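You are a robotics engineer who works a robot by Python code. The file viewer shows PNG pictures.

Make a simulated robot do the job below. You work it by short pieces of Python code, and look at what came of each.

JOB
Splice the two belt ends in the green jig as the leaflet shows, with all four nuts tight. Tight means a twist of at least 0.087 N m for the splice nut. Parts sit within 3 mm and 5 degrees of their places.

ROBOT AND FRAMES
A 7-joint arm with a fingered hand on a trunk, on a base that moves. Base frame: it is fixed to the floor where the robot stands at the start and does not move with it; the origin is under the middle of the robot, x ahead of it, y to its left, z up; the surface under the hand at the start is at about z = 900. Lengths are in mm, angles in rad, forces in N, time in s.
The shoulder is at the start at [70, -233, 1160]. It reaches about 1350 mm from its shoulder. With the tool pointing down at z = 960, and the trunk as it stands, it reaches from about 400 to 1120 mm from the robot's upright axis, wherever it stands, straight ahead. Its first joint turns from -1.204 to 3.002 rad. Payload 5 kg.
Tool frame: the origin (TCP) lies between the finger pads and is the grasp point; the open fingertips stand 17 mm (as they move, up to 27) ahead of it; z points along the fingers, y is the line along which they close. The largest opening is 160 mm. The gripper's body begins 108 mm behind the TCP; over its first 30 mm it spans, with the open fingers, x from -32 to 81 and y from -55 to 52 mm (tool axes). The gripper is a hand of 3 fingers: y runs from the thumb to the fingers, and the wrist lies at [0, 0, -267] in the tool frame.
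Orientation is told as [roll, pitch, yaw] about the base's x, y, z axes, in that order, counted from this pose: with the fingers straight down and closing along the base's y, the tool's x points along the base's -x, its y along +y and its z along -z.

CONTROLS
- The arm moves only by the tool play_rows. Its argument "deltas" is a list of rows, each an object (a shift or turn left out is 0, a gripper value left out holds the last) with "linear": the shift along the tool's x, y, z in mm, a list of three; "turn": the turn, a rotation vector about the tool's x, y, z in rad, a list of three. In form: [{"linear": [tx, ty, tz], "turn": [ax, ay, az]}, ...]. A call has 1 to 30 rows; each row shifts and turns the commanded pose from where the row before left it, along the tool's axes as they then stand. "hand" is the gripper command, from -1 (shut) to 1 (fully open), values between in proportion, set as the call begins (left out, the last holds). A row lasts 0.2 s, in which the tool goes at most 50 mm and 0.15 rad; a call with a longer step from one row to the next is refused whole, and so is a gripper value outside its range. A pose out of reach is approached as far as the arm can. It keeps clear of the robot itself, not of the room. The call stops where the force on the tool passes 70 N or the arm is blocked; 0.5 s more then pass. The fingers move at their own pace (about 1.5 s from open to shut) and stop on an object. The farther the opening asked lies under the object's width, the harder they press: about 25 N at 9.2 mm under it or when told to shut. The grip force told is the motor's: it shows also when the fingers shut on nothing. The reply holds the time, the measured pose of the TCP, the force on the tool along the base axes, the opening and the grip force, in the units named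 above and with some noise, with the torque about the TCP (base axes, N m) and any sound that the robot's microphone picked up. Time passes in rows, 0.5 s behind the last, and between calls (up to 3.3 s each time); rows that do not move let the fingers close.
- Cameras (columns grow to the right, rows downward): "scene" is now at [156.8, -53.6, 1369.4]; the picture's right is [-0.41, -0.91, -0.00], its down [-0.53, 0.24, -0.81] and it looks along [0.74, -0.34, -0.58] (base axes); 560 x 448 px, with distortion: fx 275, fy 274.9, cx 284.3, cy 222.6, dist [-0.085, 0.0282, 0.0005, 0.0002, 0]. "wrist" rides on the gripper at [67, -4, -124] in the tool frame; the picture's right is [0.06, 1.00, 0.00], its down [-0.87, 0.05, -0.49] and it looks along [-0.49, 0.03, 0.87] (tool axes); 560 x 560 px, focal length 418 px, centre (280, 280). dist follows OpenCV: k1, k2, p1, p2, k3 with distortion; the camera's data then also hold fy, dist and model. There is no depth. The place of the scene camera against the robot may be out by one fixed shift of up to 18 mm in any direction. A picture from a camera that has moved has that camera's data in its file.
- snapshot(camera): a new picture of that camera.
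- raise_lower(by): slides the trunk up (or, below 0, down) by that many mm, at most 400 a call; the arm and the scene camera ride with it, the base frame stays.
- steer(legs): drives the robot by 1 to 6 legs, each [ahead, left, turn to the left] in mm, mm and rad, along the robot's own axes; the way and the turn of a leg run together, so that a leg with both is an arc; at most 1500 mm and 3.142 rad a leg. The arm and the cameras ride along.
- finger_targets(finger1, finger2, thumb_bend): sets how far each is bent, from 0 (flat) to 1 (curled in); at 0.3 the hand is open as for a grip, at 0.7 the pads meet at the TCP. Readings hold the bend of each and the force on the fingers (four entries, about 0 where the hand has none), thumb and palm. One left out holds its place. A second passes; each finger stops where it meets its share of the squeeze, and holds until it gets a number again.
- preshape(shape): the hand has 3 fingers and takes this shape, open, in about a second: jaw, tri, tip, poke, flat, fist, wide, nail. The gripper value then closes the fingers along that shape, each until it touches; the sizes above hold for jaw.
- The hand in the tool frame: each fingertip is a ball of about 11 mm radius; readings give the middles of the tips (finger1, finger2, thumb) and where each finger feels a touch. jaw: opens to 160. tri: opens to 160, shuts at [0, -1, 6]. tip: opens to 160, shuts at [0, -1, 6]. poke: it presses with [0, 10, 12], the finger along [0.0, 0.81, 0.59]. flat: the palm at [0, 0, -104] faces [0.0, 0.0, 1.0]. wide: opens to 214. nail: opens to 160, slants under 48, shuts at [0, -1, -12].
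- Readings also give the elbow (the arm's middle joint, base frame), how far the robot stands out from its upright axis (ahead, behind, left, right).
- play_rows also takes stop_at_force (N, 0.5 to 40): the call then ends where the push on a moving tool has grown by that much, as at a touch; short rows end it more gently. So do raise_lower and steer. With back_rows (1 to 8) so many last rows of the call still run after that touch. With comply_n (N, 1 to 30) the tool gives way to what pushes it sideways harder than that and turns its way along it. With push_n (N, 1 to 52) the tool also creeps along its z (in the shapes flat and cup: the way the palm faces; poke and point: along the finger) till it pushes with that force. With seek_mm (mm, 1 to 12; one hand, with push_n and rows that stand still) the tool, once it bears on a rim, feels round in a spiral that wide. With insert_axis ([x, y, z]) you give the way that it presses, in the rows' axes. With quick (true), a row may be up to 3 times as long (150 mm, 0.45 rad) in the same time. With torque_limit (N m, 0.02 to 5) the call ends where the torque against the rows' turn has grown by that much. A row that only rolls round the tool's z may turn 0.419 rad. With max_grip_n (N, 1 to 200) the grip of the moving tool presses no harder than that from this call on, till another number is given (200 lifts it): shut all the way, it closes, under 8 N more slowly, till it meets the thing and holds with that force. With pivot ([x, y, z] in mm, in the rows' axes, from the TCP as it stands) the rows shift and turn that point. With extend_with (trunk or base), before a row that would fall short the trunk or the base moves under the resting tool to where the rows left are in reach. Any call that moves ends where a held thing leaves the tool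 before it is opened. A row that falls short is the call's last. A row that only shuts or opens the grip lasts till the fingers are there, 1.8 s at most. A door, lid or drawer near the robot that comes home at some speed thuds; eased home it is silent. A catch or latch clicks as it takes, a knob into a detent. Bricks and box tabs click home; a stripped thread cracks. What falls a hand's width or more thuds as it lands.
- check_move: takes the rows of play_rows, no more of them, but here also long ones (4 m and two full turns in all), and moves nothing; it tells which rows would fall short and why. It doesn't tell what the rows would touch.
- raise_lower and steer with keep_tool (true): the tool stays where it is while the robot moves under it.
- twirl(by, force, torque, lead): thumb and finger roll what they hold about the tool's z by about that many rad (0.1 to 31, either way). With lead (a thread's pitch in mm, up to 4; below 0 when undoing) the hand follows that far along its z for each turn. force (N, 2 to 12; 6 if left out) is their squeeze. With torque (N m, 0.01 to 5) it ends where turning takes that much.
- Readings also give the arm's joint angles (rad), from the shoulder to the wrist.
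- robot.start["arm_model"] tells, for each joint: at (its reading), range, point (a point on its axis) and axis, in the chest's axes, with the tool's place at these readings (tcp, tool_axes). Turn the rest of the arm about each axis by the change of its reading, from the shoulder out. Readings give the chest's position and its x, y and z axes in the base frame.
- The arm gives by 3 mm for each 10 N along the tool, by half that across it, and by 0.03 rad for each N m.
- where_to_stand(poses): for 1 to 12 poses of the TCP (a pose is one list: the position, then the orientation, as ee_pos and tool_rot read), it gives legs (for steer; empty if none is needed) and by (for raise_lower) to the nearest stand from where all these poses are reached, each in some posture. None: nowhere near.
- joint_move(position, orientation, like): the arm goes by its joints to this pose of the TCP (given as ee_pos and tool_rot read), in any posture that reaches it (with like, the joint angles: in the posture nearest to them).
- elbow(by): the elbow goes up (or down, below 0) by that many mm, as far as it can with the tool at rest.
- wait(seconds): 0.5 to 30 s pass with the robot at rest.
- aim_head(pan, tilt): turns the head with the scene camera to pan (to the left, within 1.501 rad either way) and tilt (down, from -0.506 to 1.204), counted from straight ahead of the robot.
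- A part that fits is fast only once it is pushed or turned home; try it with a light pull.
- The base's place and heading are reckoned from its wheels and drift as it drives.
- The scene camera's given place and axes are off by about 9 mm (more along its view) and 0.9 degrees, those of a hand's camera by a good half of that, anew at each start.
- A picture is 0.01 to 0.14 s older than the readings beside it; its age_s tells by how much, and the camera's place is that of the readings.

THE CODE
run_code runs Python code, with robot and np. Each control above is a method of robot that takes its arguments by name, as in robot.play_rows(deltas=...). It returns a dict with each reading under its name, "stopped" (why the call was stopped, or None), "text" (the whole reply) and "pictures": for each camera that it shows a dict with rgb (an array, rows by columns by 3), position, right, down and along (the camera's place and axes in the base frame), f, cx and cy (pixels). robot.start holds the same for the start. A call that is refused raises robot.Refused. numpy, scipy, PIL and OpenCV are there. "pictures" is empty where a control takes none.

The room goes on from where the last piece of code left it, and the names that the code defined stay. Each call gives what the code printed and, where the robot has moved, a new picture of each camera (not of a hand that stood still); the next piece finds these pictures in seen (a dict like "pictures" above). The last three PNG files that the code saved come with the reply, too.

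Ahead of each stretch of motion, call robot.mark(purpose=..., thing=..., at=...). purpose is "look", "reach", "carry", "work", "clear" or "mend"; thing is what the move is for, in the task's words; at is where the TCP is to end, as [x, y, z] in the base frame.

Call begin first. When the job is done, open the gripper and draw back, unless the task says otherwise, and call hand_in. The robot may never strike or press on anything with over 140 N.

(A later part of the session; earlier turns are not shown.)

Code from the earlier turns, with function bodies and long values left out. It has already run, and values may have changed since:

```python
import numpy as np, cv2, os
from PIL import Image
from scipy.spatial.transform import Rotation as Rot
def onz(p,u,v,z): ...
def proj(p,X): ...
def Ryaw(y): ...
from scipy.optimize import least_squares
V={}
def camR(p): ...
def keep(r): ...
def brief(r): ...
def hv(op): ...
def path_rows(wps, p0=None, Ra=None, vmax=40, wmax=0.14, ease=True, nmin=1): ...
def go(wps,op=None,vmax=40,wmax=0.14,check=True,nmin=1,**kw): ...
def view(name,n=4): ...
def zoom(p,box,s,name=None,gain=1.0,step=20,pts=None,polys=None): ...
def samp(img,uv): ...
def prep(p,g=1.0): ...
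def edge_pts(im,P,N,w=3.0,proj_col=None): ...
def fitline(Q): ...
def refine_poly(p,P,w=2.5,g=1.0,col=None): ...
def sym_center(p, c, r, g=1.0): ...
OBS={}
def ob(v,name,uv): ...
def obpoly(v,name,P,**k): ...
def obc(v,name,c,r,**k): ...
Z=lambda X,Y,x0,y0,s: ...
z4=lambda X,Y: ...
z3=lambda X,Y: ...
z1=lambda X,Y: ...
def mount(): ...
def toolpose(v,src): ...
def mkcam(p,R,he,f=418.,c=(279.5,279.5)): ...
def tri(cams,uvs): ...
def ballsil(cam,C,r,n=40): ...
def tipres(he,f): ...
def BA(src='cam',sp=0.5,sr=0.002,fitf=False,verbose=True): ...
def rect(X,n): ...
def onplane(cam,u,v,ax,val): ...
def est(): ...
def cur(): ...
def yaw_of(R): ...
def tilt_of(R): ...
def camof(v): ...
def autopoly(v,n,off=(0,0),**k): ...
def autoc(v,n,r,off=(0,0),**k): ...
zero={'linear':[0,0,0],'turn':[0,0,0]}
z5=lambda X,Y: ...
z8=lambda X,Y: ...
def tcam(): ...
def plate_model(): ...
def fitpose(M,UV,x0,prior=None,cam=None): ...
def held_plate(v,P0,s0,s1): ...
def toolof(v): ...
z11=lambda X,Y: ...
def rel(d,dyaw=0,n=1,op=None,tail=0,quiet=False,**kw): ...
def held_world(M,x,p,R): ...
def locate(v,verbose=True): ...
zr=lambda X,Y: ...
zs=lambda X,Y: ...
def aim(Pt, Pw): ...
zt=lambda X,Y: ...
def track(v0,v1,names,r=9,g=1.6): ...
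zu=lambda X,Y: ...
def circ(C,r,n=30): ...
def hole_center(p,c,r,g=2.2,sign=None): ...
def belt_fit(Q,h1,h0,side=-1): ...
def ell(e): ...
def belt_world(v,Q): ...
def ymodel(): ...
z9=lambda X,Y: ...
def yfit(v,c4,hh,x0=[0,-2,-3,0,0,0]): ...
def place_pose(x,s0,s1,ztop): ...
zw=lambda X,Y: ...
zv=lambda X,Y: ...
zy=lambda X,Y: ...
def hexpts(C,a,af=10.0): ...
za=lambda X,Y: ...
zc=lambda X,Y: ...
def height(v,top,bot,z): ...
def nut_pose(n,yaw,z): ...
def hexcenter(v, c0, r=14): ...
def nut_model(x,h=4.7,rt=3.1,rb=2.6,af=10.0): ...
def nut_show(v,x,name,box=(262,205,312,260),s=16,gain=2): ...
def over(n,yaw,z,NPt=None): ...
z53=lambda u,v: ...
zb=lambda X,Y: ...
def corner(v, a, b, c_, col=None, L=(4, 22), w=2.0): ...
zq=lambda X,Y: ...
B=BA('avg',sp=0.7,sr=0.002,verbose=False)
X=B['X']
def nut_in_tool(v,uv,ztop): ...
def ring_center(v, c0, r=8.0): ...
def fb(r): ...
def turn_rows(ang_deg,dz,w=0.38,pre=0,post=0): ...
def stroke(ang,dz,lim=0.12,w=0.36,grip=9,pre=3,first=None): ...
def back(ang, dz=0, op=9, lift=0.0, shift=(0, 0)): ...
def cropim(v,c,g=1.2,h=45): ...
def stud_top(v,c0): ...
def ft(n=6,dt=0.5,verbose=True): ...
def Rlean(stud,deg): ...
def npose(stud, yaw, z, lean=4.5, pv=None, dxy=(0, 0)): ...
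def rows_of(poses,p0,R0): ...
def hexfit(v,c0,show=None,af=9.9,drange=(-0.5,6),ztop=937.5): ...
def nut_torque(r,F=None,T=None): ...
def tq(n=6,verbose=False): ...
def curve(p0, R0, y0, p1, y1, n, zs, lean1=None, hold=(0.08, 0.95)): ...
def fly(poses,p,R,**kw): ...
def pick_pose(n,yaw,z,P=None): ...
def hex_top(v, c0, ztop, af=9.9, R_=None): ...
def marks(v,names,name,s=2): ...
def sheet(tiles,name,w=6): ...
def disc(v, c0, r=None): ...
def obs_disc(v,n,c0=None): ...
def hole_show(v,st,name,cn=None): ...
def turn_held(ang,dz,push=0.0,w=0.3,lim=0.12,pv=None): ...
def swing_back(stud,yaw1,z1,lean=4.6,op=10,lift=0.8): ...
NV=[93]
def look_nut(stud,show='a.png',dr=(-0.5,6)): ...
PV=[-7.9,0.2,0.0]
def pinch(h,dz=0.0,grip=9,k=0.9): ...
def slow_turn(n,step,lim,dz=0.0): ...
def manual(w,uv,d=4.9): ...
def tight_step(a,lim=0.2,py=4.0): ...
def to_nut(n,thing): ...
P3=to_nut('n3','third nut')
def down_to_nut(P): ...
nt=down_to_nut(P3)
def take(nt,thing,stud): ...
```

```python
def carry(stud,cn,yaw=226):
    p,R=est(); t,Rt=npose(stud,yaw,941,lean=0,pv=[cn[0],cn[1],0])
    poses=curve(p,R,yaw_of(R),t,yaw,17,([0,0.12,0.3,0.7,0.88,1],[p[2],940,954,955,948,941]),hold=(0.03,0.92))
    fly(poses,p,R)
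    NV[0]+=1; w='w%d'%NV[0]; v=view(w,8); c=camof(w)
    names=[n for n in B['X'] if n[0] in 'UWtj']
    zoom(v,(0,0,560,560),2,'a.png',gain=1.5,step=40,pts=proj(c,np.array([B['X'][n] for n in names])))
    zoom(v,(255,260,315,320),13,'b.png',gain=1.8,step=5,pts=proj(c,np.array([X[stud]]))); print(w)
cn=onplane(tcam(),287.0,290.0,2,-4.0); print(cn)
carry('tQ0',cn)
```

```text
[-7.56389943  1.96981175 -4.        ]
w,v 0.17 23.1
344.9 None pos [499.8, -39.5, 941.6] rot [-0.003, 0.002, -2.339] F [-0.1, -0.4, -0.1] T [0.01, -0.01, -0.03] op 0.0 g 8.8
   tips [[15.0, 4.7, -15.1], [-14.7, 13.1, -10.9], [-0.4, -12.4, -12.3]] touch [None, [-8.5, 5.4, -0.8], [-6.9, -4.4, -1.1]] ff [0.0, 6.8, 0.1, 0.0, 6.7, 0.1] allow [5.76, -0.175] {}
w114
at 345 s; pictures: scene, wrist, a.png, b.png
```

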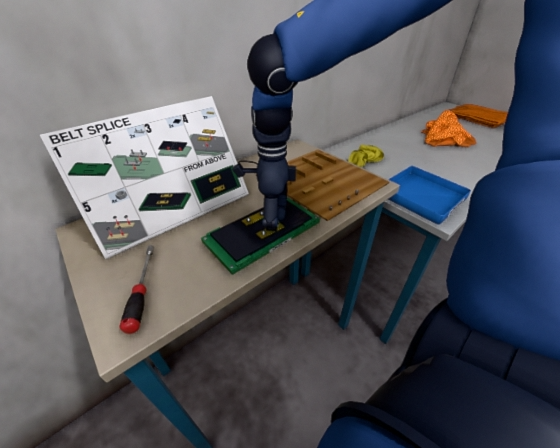

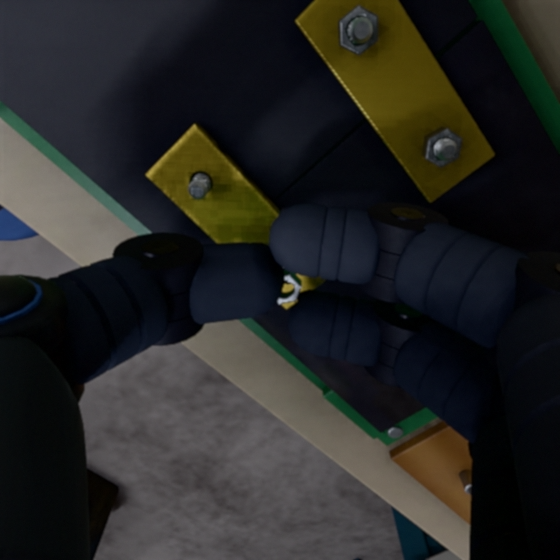

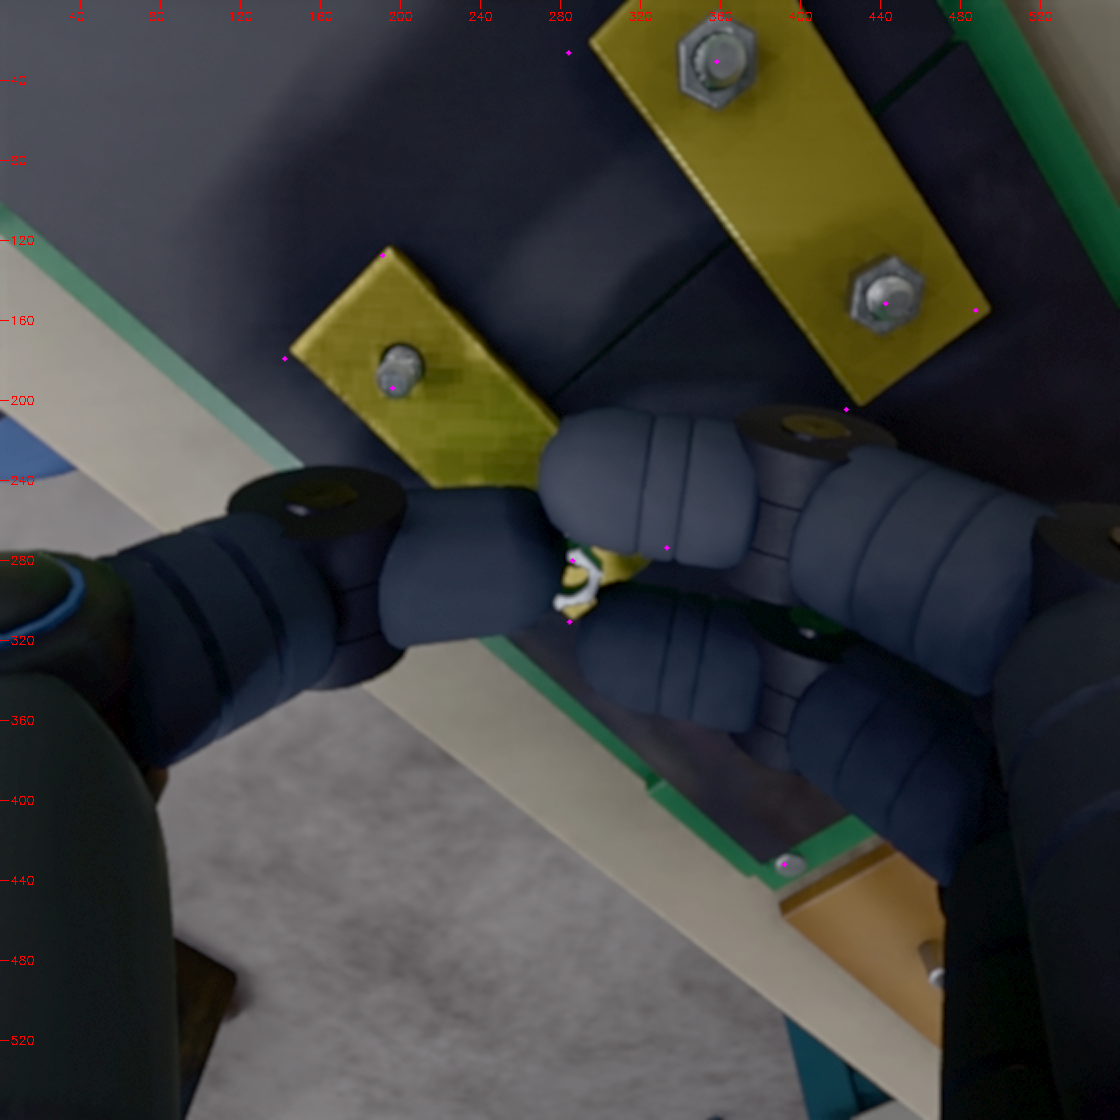

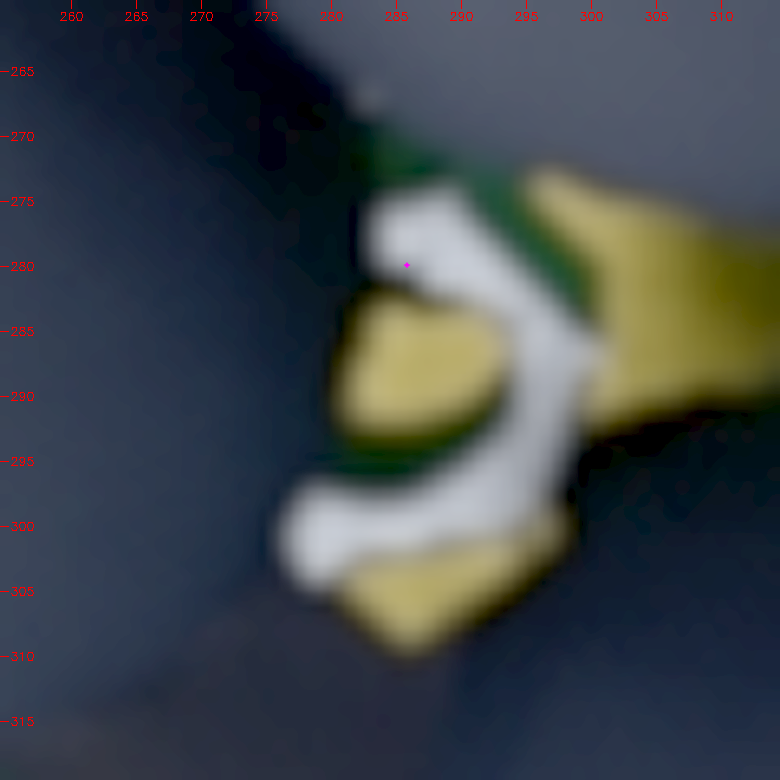

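```python
w='w114'
def tiles(w,pts,s=12,hh=14):
    out=[]
    for n,u in pts.items():
        x0,y0=int(round(u[0]))-hh,int(round(u[1]))-hh
        t=zoom(V[w],(x0,y0,x0+2*hh,y0+2*hh),s,None,gain=1.6,step=5,pts=[u]); cv2.putText(t,w+' '+n,(5,2*hh*s-8),0,0.6,(0,255,255),2); out.append(t)
    return out
pts={'tQ1':disc(w,(197,191)),'tP0':disc(w,(447.5,149)),'tP1':disc(w,(362,28)),'j1':np.array([394.5,432.3])}
pts2={'tQ1':disc('w102',(122.3,149)),'tQ0':disc('w102',(43.5,243.5)),'tP1':np.array([286.7,297.3]),'tP0':np.array([203.5,359.5])}
print(pts,pts2)
sheet(tiles(w,pts)+tiles('w102',pts2),'a.png',4)
```

```text
{'tQ1': array([196.36272264, 188.80790719]), 'tP0': array([448.13750938, 148.33410736]), 'tP1': array([361.84052367,  27.17863054]), 'j1': array([394.5, 432.3])} {'tQ1': array([122.08680877, 149.71925291]), 'tQ0': array([ 43.34737169, 242.20954815]), 'tP1': array([286.7, 297.3]), 'tP0': array([203.5, 359.5])}
at 345 s; pictures: a.png
```

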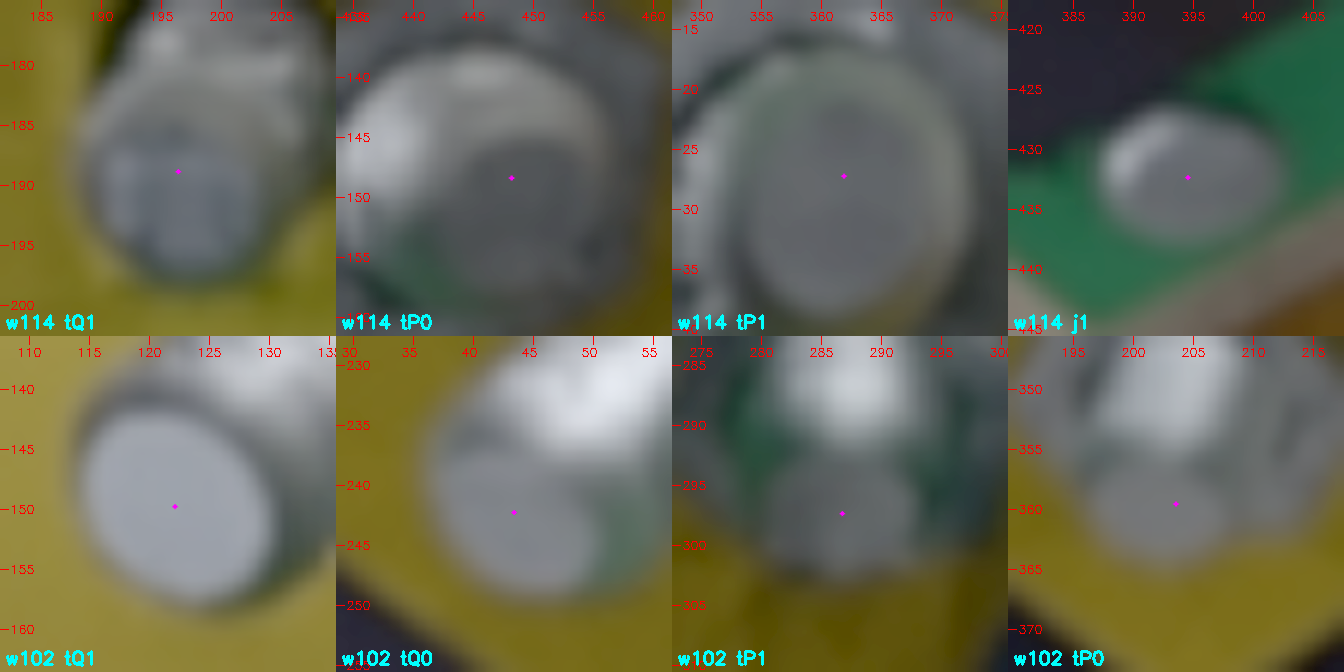

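```python
SO={'w114':{'tQ1':(196.4,191.2),'tP0':(448.8,152),'tP1':(361.5,29.6),'j1':(394.6,432.4)},
    'w102':{'tQ1':(122.3,149.7),'tQ0':(43.7,243.0),'tP1':(286.7,297.3),'tP0':(202.3,360)}}
def stud_fit(SO):
    S=['tP0','tP1','tQ0','tQ1']; ws=list(SO); base={w:toolpose(V[w],'avg') for w in ws}; X0=np.array([X[s][:2] for s in S])
    def un(x):
        P={s:np.r_[X0[i]+x[2*i:2*i+2],937.45] for i,s in enumerate(S)}
        T={w:(base[w][0]+x[8+6*k:11+6*k],Rot.from_rotvec(x[11+6*k:14+6*k]).as_matrix()@base[w][1]) for k,w in enumerate(ws)}
        return P,T
    def f(x):
        P,T=un(x); r=[]
        for w in ws:
            c=mkcam(*T[w],B['he'],B['f'])
            for n,u in SO[w].items(): r+=list((proj(c,np.array([P[n] if n in P else B['X'][n]]))[0]-u)/0.5)
        r+=[(np.linalg.norm(P['tP0']-P['tP1'])-42)/0.1,(np.linalg.norm(P['tQ0']-P['tQ1'])-42)/0.1]
        r+=list(x[:8]/0.6)+list(x[8:]/np.tile([.9,.9,.9,.003,.003,.003],len(ws)))
        return np.array(r)
    s=least_squares(f,np.zeros(8+6*len(ws)),x_scale=np.r_[np.ones(8),np.tile([1,1,1,.002,.002,.002],len(ws))]); P,T=un(s.x)
    print('res',(s.fun[:2*sum(len(v) for v in SO.values())]*0.5).round(1)); print({k:v.round(2).tolist() for k,v in P.items()}); print(s.x[8:].round(3))
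    return P,T
PS,T=stud_fit(SO); p,R=T['w114']; st=R.T@(PS['tQ0']-p); cn=onplane(tcam(),285.0,289.0,2,-4.0)
print('stud in tool',st.round(2),'nut',cn.round(2),p.round(2))
for s_ in PS: X[s_]=PS[s_].copy(); B['X'][s_]=PS[s_].copy()
for n,u in SO['w114'].items(): ob('w114',n,u)
locate('w114')
hole_show('w114',st,'a.png',cn)
```

```text
res [ 0.3  0.7 -0.4 -0.7  0.3 -0.  -0.4  0.2  0.5 -0.2  0.1  0.  -0.2 -0.1
 -0.5  0.4]
{'tP0': [558.87, -43.0, 937.45], 'tP1': [557.12, -1.0, 937.45], 'tQ0': [494.74, -45.47, 937.45], 'tQ1': [493.27, -3.49, 937.45]}
[-1.103e+00  1.620e-01 -9.870e-01  1.000e-03  3.000e-03  1.000e-03
  6.430e-01  4.880e-01 -6.810e-01 -1.000e-03 -2.000e-03 -4.000e-03]
stud in tool [-7.77  2.15  3.46] nut [-7.22  1.28 -4.  ] [498.61 -38.41 940.94]
locate w114 [-1.12  0.17 -1.03] [0.0005 0.0015 0.0005] res {'tQ1': [0.3, 0.8], 'tP0': [-0.4, -0.8], 'tP1': [0.3, -0.0], 'j1': [-0.4, 0.2]} 
 tool [498.59 -38.4  940.89] -134.01 [-0.0041  0.0022]
at 345 s; pictures: a.png
```

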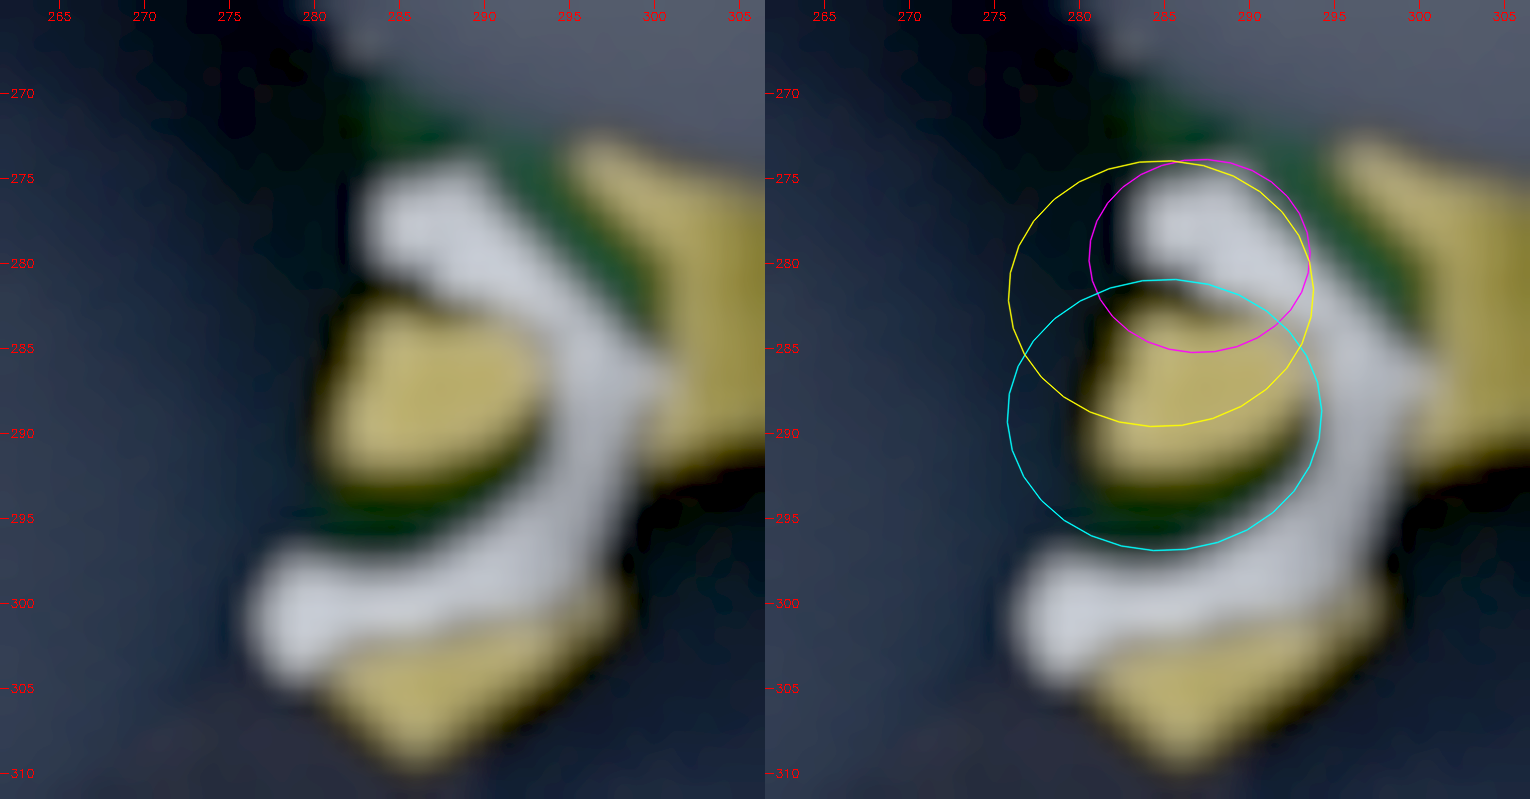

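```python
r=keep(robot.play_rows(deltas=[{'linear':[-0.2,0.55,0.9]},{'linear':[-0.1,0.35,0.8]}],stop_at_force=3)); fb(r)
view('w115',8); NV[0]=115
LM=['tQ1','tP0','tP1','j1']
track('w114','w115',LM); p,R=locate('w115'); st=R.T@(X['tQ0']-p); print('stud in tool',st.round(2))
hole_show('w115',st,'a.png',cn)
```

```text
345.6 None pos [499.0, -41.8, 938.9] rot [-0.003, 0.002, -2.339] F [0.8, 0.0, -0.3] T [-0.01, 0.01, 0.02] op 0.0 g 8.8
   tips [[15.0, 4.7, -15.1], [-14.7, 13.1, -10.9], [-0.4, -12.4, -12.3]] touch [None, [-9.2, 5.4, -1.3], [-7.2, -3.8, -1.2]] ff [0.0, 6.8, 0.0, 0.1, 6.6, 0.0] allow [5.76, -0.175] {}
track {'tQ1': [2.0, 1.2, 0.4], 'tP0': [1.4, 1.9, 0.14], 'tP1': [2.0, 2.2, 0.47], 'j1': [0.6, 0.8, 0.13]}
locate w115 [-0.07  0.66 -0.  ] [0.0005 0.0013 0.0011] res {'tQ1': [0.2, 0.9], 'tP0': [-0.3, -0.9], 'tP1': [0.3, -0.1], 'j1': [-0.3, 0.1]} 
 tool [498.86 -39.25 939.16] -133.99 [-0.005   0.0025]
stud in tool [-7.33  1.37  1.68]
at 346 s; pictures: scene, wrist, a.png
```

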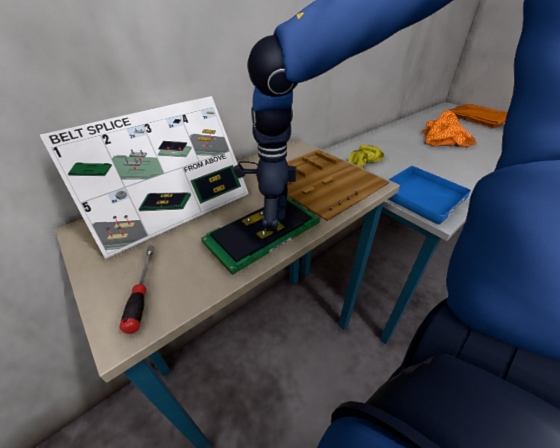

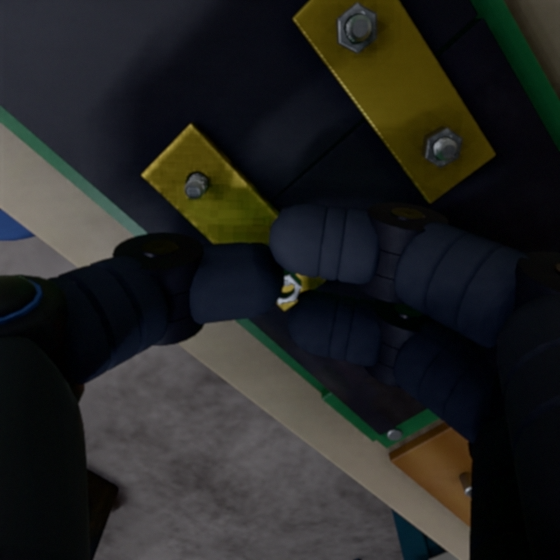

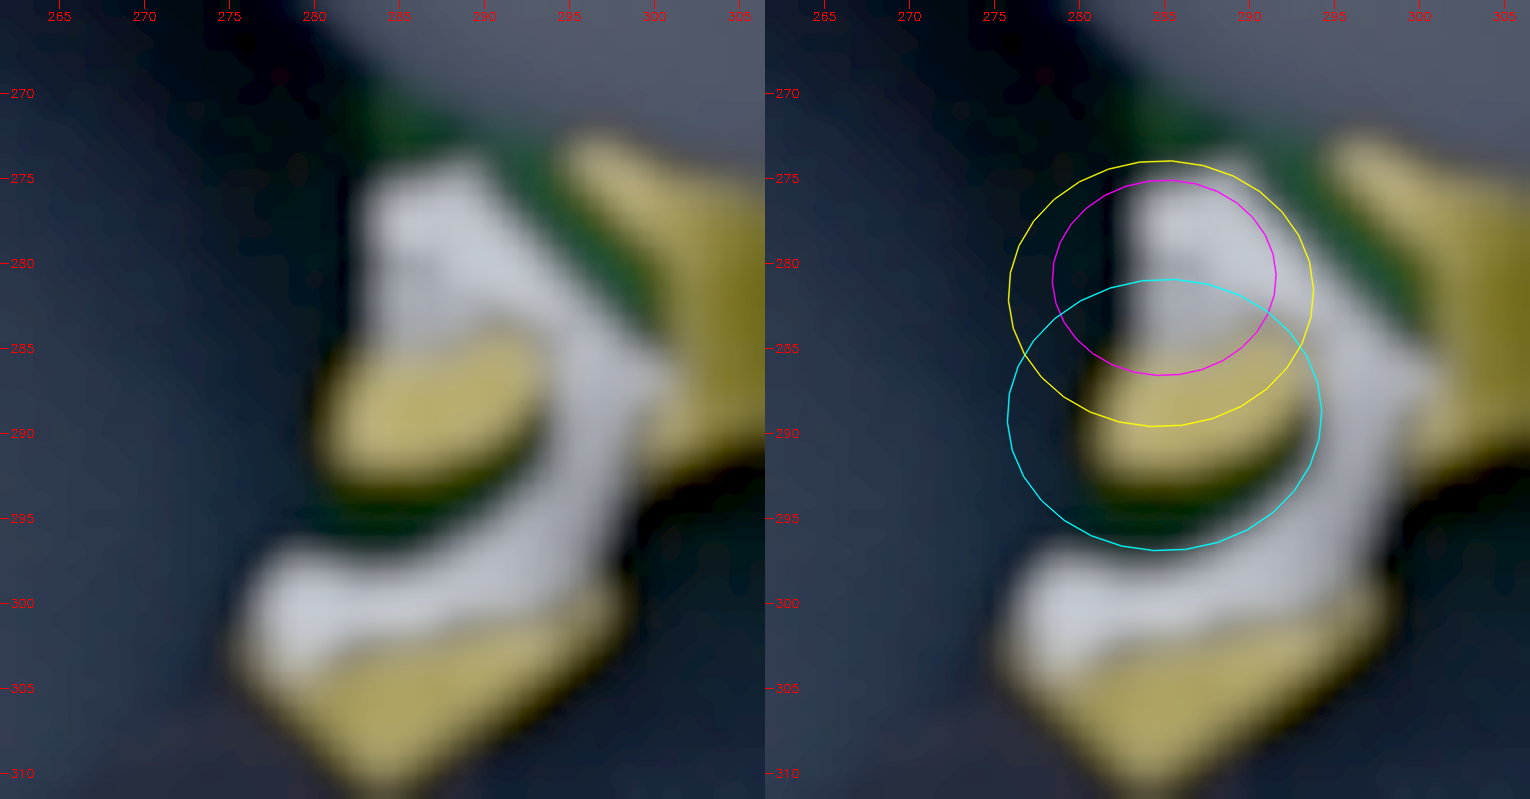

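```python
r=keep(robot.play_rows(deltas=[{'linear':[0.6,0,0.6]},{'linear':[0.1,0,1.0]}]+[{'linear':[0,0,1.25]}]*4,stop_at_force=3)); fb(r)
view('w116',8); NV[0]=116
track('w114','w116',LM); p,R=locate('w116'); st=R.T@(X['tQ0']-p); print('stud in tool',st.round(2))
hole_show('w116',st,'a.png',cn)
```

```text
347.5 stopped in row 6: the force on the tool changed by as much as was asked; the commanded pose now lies on the row's line, as far along as the tool got pos [498.8, -40.8, 933.7] rot [-0.003, 0.002, -2.337] F [1.9, -1.4, -1.5] T [0.03, 0.01, 0.0] op 0.0 g 9.1
   tips [[15.0, 4.7, -15.1], [-14.7, 13.1, -10.9], [0.1, -11.4, -13.2]] touch [None, [-9.2, 6.4, -0.3], [-7.2, -4.3, -1.2]] ff [0.1, 7.9, 0.1, 0.1, 6.2, 0.1] allow [5.76, -0.175] {}
track {'tQ1': [1.5, 4.1, 0.74], 'tP0': [1.1, 3.0, 0.36], 'tP1': [1.1, 5.5, 0.69], 'j1': [0.8, 0.7, 0.16]}
locate w116 [0.35 1.1  0.  ] [-0.0011  0.0016 -0.0013] res {'tQ1': [0.6, 0.4], 'tP0': [-0.8, -0.1], 'tP1': [0.3, -0.5], 'j1': [-0.3, 0.5]} 
 tool [498.91 -38.92 933.78] -134.05 [-0.0036  0.0008]
stud in tool [-7.6   1.55 -3.69]
at 347 s; pictures: scene, wrist, a.png
```

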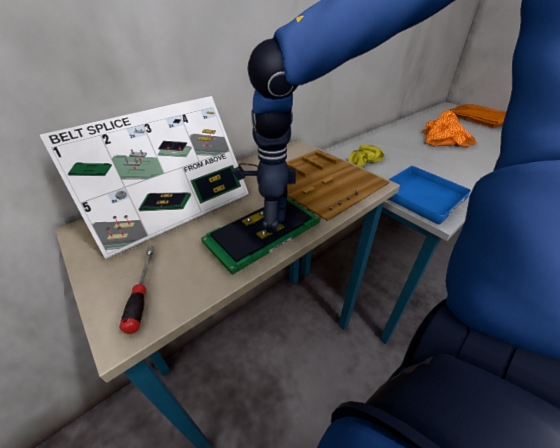

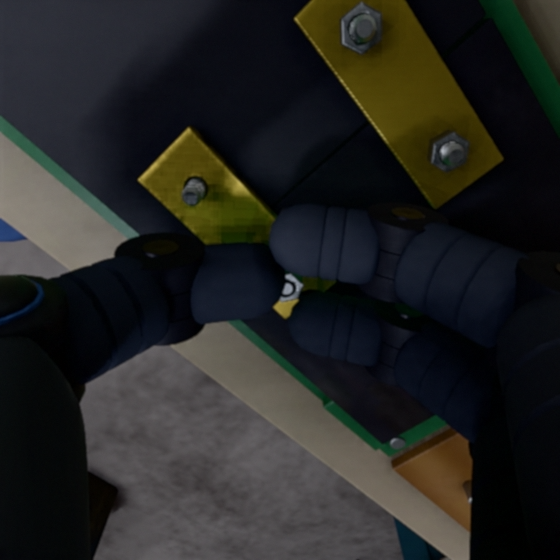

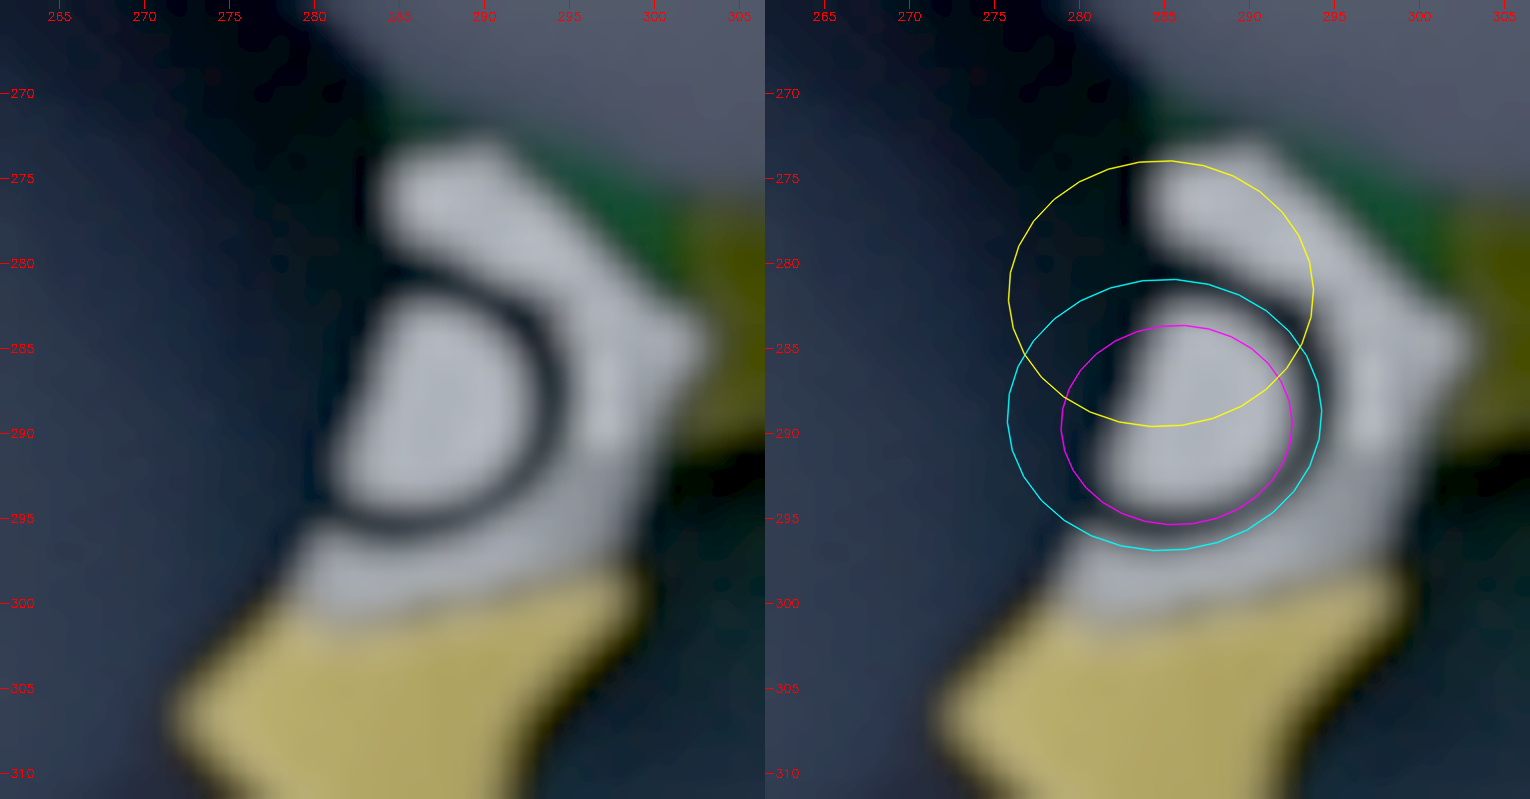

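```python
robot.mark(purpose='work',thing='third nut',at=npose('tQ0',-98,932.3,lean=0)[0].round(1).tolist())
r=turn_held(324,0.6,push=0.6,pv=[-7.3,1.2,0])
if r['stopped'] is None:
    swing_back('tQ0',202,932.3); h=look_nut('tQ0')
```

```text
351.9 None pos [495.2, -38.0, 933.5] rot [-0.002, 0.002, -1.712] F [0.3, 2.1, -1.2] T [0.02, -0.04, 0.0] op 0.0 g 9.4
   tips [[15.0, 4.7, -15.1], [-15.1, 13.8, -10.0], [0.1, -11.4, -13.2]] touch [None, [-9.0, 6.3, -0.5], [-7.3, -2.9, -1.1]] ff [0.1, 7.0, 0.0, 0.0, 7.1, 0.0] allow [0.175, -5.76] {}
356.6 None pos [500.4, -44.4, 930.4] rot [-0.08, 0.029, -2.757] F [0.8, 0.0, -0.1] T [-0.04, -0.01, -0.03] op 10.1 g 0.0
   tips [[15.6, 15.8, -12.0], [-15.4, 16.6, -10.5], [0.2, -17.1, -13.3]] touch None ff [0.0, 0.0, 0.0, 0.0, 0.0, 0.0] allow [5.411, -0.524] {}
w117 px [278.9 289.7] stud [494.63 -45.07 937.5 ] nut in tool [-6.16 -0.3  -0.22] depth 5.1 flat(base) 39.0 delta 13.0 yaw -158.0 pivot z 930.59
at 357 s; pictures: scene, wrist, a.png
```

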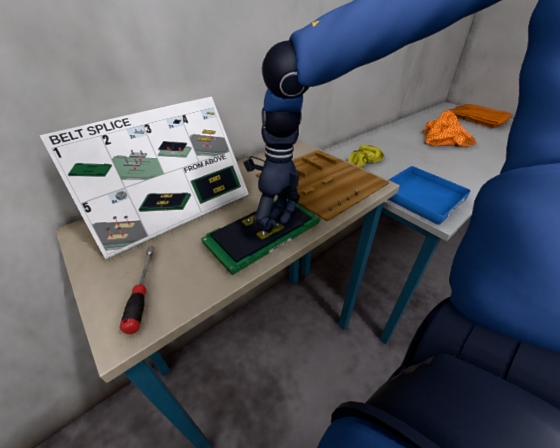

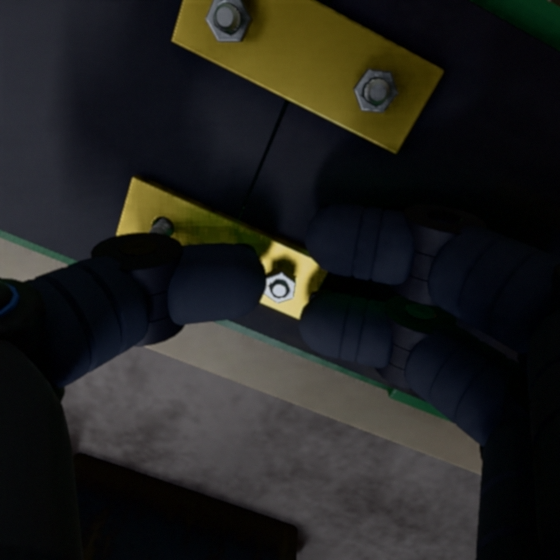

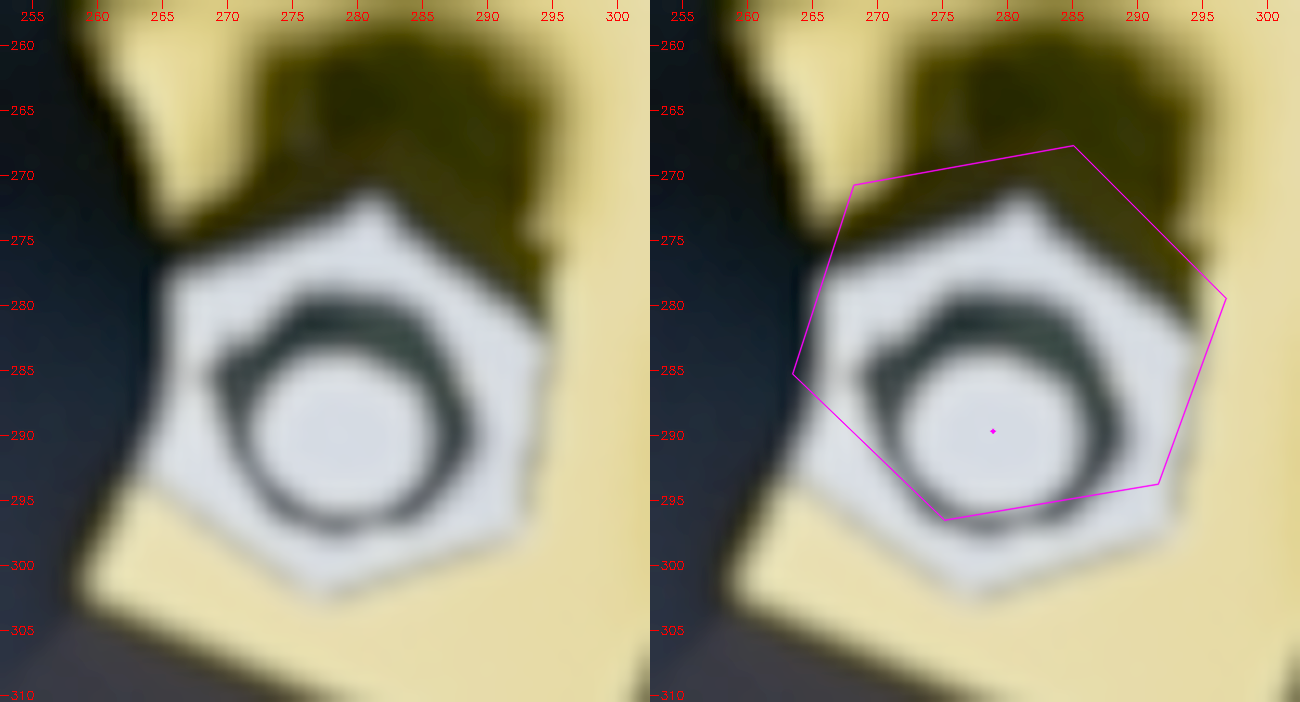

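```python
h=hexfit('w117',(278.9,289.7),drange=(0.8,2.6))
if pinch(h,-1.2,k=0.8):
    r=turn_held(300,0.6,w=0.36)
    if r['stopped'] is None:
        back(300,dz=0.0,lift=0.0,op=10); h=look_nut('tQ0',dr=(1.6,3.4))
```

```text
w117 px [278.9 289.7] stud [494.63 -45.07 937.5 ] nut in tool [-6.07 -0.54 -3.26] depth 2.05 flat(base) 57.0 delta -5.0 yaw -158.0 pivot z 930.59
357.7 None pos [501.2, -43.8, 933.4] rot [-0.078, 0.027, -2.761] F [0.4, 0.6, 0.6] T [0.01, -0.02, 0.0] op 2.3 g 8.8
   tips [[14.8, 7.5, -14.0], [-15.3, 11.6, -11.8], [0.0, -13.2, -13.9]] touch [None, [-8.7, 5.4, -1.9], [-7.5, -4.8, -2.1]] ff [0.0, 4.6, 0.0, 0.0, 4.4, 0.0] allow [5.411, -0.524] {}
361.3 None pos [495.2, -39.4, 935.4] rot [-0.018, 0.079, -1.712] F [-1.3, -1.3, -0.4] T [-0.01, -0.04, 0.0] op 0.0 g 9.4
   tips [[14.8, 6.3, -13.1], [-15.0, 12.2, -10.7], [-0.5, -12.9, -13.1]] touch [None, [-8.9, 4.3, -0.7], [-7.1, -5.5, -2.3]] ff [0.0, 6.2, 0.1, 0.0, 7.1, 0.1] allow [0.175, -5.76] {}
365.8 None pos [501.6, -43.7, 933.9] rot [-0.076, 0.024, -2.755] F [0.7, -0.2, -0.4] T [-0.01, 0.0, 0.0] op 9.2 g 0.1
   tips [[15.1, 15.1, -11.3], [-15.4, 16.7, -10.6], [0.5, -17.0, -13.2]] touch None ff [0.0, 0.1, 0.0, 0.0, 0.1, 0.0] allow [5.411, -0.524] {}
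w118 px [281.6 289.7] stud [494.56 -46.18 937.5 ] nut in tool [-7.83  0.55  0.86] depth 3.1 flat(base) 42.0 delta 10.2 yaw -157.8 pivot z 933.78
at 366 s; pictures: scene, wrist, a.png
```

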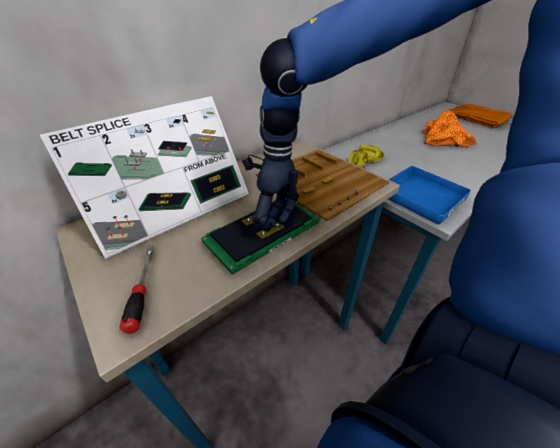

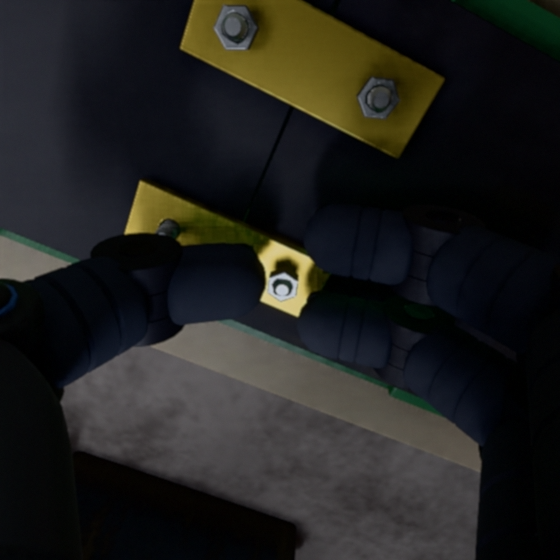

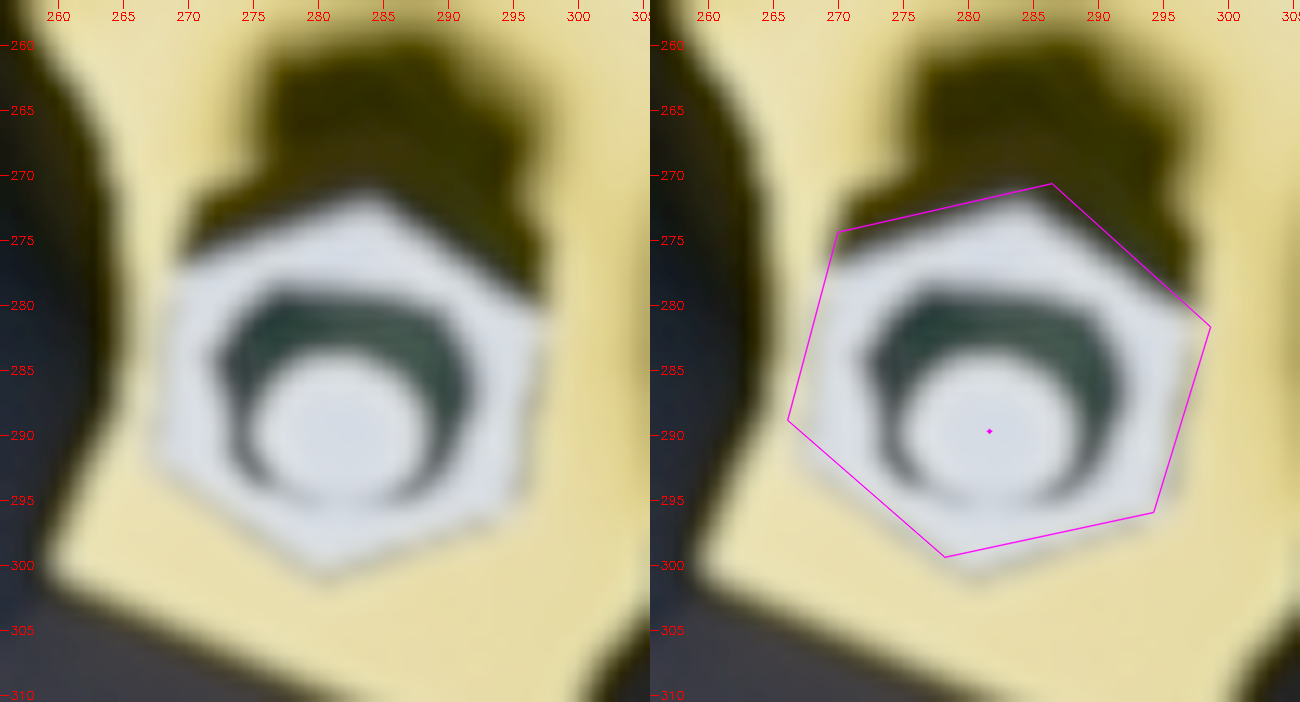

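```python
pts={'w117':{'tP0':(376.5,93.5),'tP1':(226.5,19.5)},'w118':{'tP0':(378,100),'tP1':(233,28.5)}}
sheet(tiles('w117',pts['w117'],hh=16)+tiles('w118',pts['w118'],hh=16),'a.png',4)
```

```text
at 366 s; pictures: a.png
```

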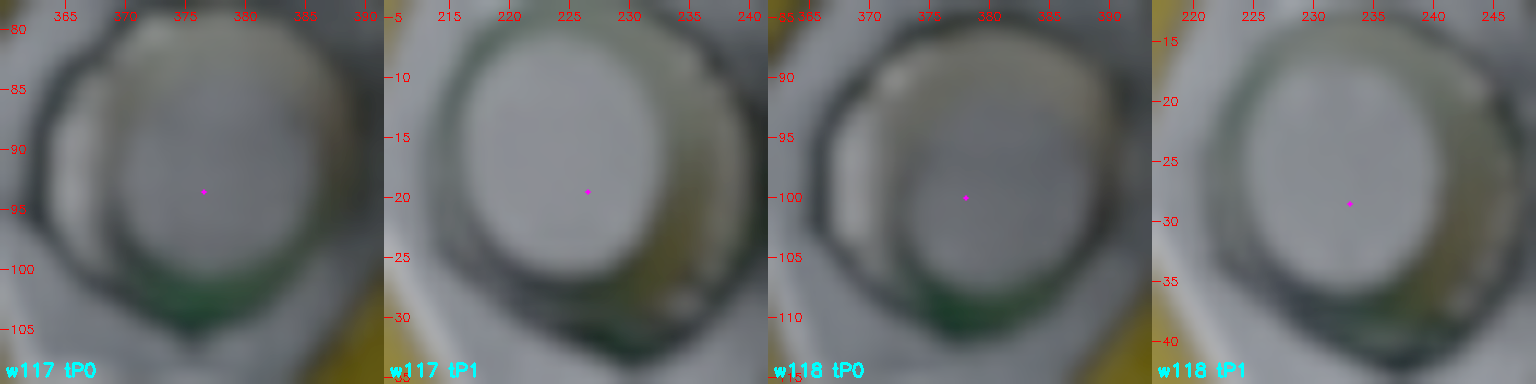

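```python
ob('w117','tP0',(377.7,91.8)); ob('w117','tP1',(224.4,16.6)); ob('w117','tQ0',(278.9,289.7))
ob('w118','tP0',(380.5,99.3)); ob('w118','tP1',(232.5,26.4)); ob('w118','tQ0',(281.6,289.7))
def rel_nut(w,stud,d):
    p,R=locate(w); cam=B['cams'][w]; u=OBS[w,stud]; P=onz(cam,u[0],u[1],937.45); nt=R.T@(P-[0,0,d+1.5]-p)
    print('nut in tool',nt.round(2),'pivot z',(p+R@np.array(PV))[2].round(2)); return dict(nt=nt,P=P,z=(p+R@np.array(PV))[2],w=w)
rel_nut('w117','tQ0',1.5); h=rel_nut('w118','tQ0',2.4)
```

```text
locate w117 [ 0.71 -0.36  0.76] [-0.0002  0.0004 -0.0022] res {'tP0': [-0.0, -0.1], 'tP1': [0.4, -0.1], 'tQ0': [-0.5, 0.3]} 
 tool [501.15 -43.38 931.59] -158.11 [-0.0784  0.0281]
nut in tool [-6.53 -0.55 -3.01] pivot z 931.36
locate w118 [0.8  1.07 0.94] [-0.0001  0.0004  0.0008] res {'tP0': [-0.6, -0.0], 'tP1': [0.2, -0.3], 'tQ0': [0.4, 0.4]} 
 tool [502.4  -41.71 934.93] -157.81 [-0.0762  0.024 ]
nut in tool [-8.39  0.54  1.15] pivot z 934.73
at 366 s; pictures: none, as the robot has not moved
```

```python
def pinch(h,dz=0.0,grip=9,k=0.9,aim=None):
    e=(h['nt'][:2]-np.array(PV[:2] if aim is None else aim))*k
    if np.linalg.norm(e)<0.4: e*=0
    assert np.linalg.norm(e)<3.5
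    row={'linear':[float(e[0]),float(e[1]),float(dz)]}
    if abs(dz)>1.6:
        keep(robot.play_rows(deltas=[row])); row=zero
    r=keep(robot.play_rows(deltas=[row,zero,zero],hand=-1,max_grip_n=grip)); fb(r)
    t=r.get('touch'); ok=t is not None and t[1] is not None and t[2] is not None and -13<t[1][0]<-6 and -10<t[2][0]<-3 and t[1][1]-t[2][1]>6.5 and t[2][1]>-9 and t[1][1]<9
    if not ok: print('PINCH?')
    return ok
def look2(stud,ref,lms,d):
    h=look_nut(stud,dr=(d-0.4,d+1.0)); w=h['w']; ob(w,stud,stud_top(w,proj(camof(w),np.array([h['P']]))[0]))
    track(ref,w,lms); g=rel_nut(w,stud,d); g['delta']=h['delta']; return g
if pinch(h,3.0,k=0.7):
    r=turn_held(300,0.6,w=0.36)
    if r['stopped'] is None:
        back(300,dz=0.0,lift=0.5,op=10); h=look2('tQ0','w118',['tP0','tP1'],3.2)
```

```text
367.8 None pos [501.8, -42.4, 929.7] rot [-0.075, 0.025, -2.76] F [-0.4, 0.8, 0.8] T [0.02, -0.02, 0.01] op 0.0 g 9.0
   tips [[14.8, 7.5, -12.6], [-15.7, 12.9, -11.0], [-0.4, -12.6, -12.1]] touch [None, [-11.0, 4.8, -5.0], [-7.5, -4.0, -1.9]] ff [0.0, 6.5, 0.1, 0.1, 5.7, 0.0] allow [5.411, -0.524] {}
371.9 None pos [495.2, -39.2, 930.9] rot [-0.018, 0.078, -1.711] F [0.2, -3.7, 0.2] T [0.0, 0.03, 0.0] op 0.0 g 8.6
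   tips [[15.0, 4.5, -12.7], [-15.5, 11.0, -10.5], [0.3, -10.6, -12.6]] touch [None, [-9.2, 6.1, -3.9], [-4.8, -3.3, -2.0]] ff [0.0, 12.0, 0.0, 0.0, 6.4, 0.1] allow [0.175, -5.76] {}
376.7 None pos [501.5, -42.4, 931.1] rot [-0.078, 0.028, -2.752] F [0.6, 0.1, -0.5] T [0.05, 0.06, -0.01] op 9.4 g 0.0
   tips [[14.8, 15.0, -11.7], [-15.2, 15.9, -10.7], [0.3, -17.4, -13.9]] touch None ff [0.1, 0.1, 0.0, 0.0, 0.0, 0.1] allow [5.411, -0.524] {}
w119 px [283.3 292. ] stud [495.39 -45.52 937.5 ] nut in tool [-6.93  1.04 -1.86] depth 3.4 flat(base) 53.0 delta -0.7 yaw -157.7 pivot z 930.79
track {'tP0': [-1.8, 1.2, 0.39], 'tP1': [-0.7, 1.6, 0.22]}
locate w119 [0.28 0.09 1.08] [-0.0005  0.0009 -0.0026] res {'tQ0': [-0.8, 0.6], 'tP0': [-0.1, -0.5], 'tP1': [0.8, 0.0]} 
 tool [501.69 -41.69 932.11] -157.9 [-0.0772  0.0272]
nut in tool [-7.59  1.08 -0.94] pivot z 931.88
at 377 s; pictures: scene, wrist, a.png
```

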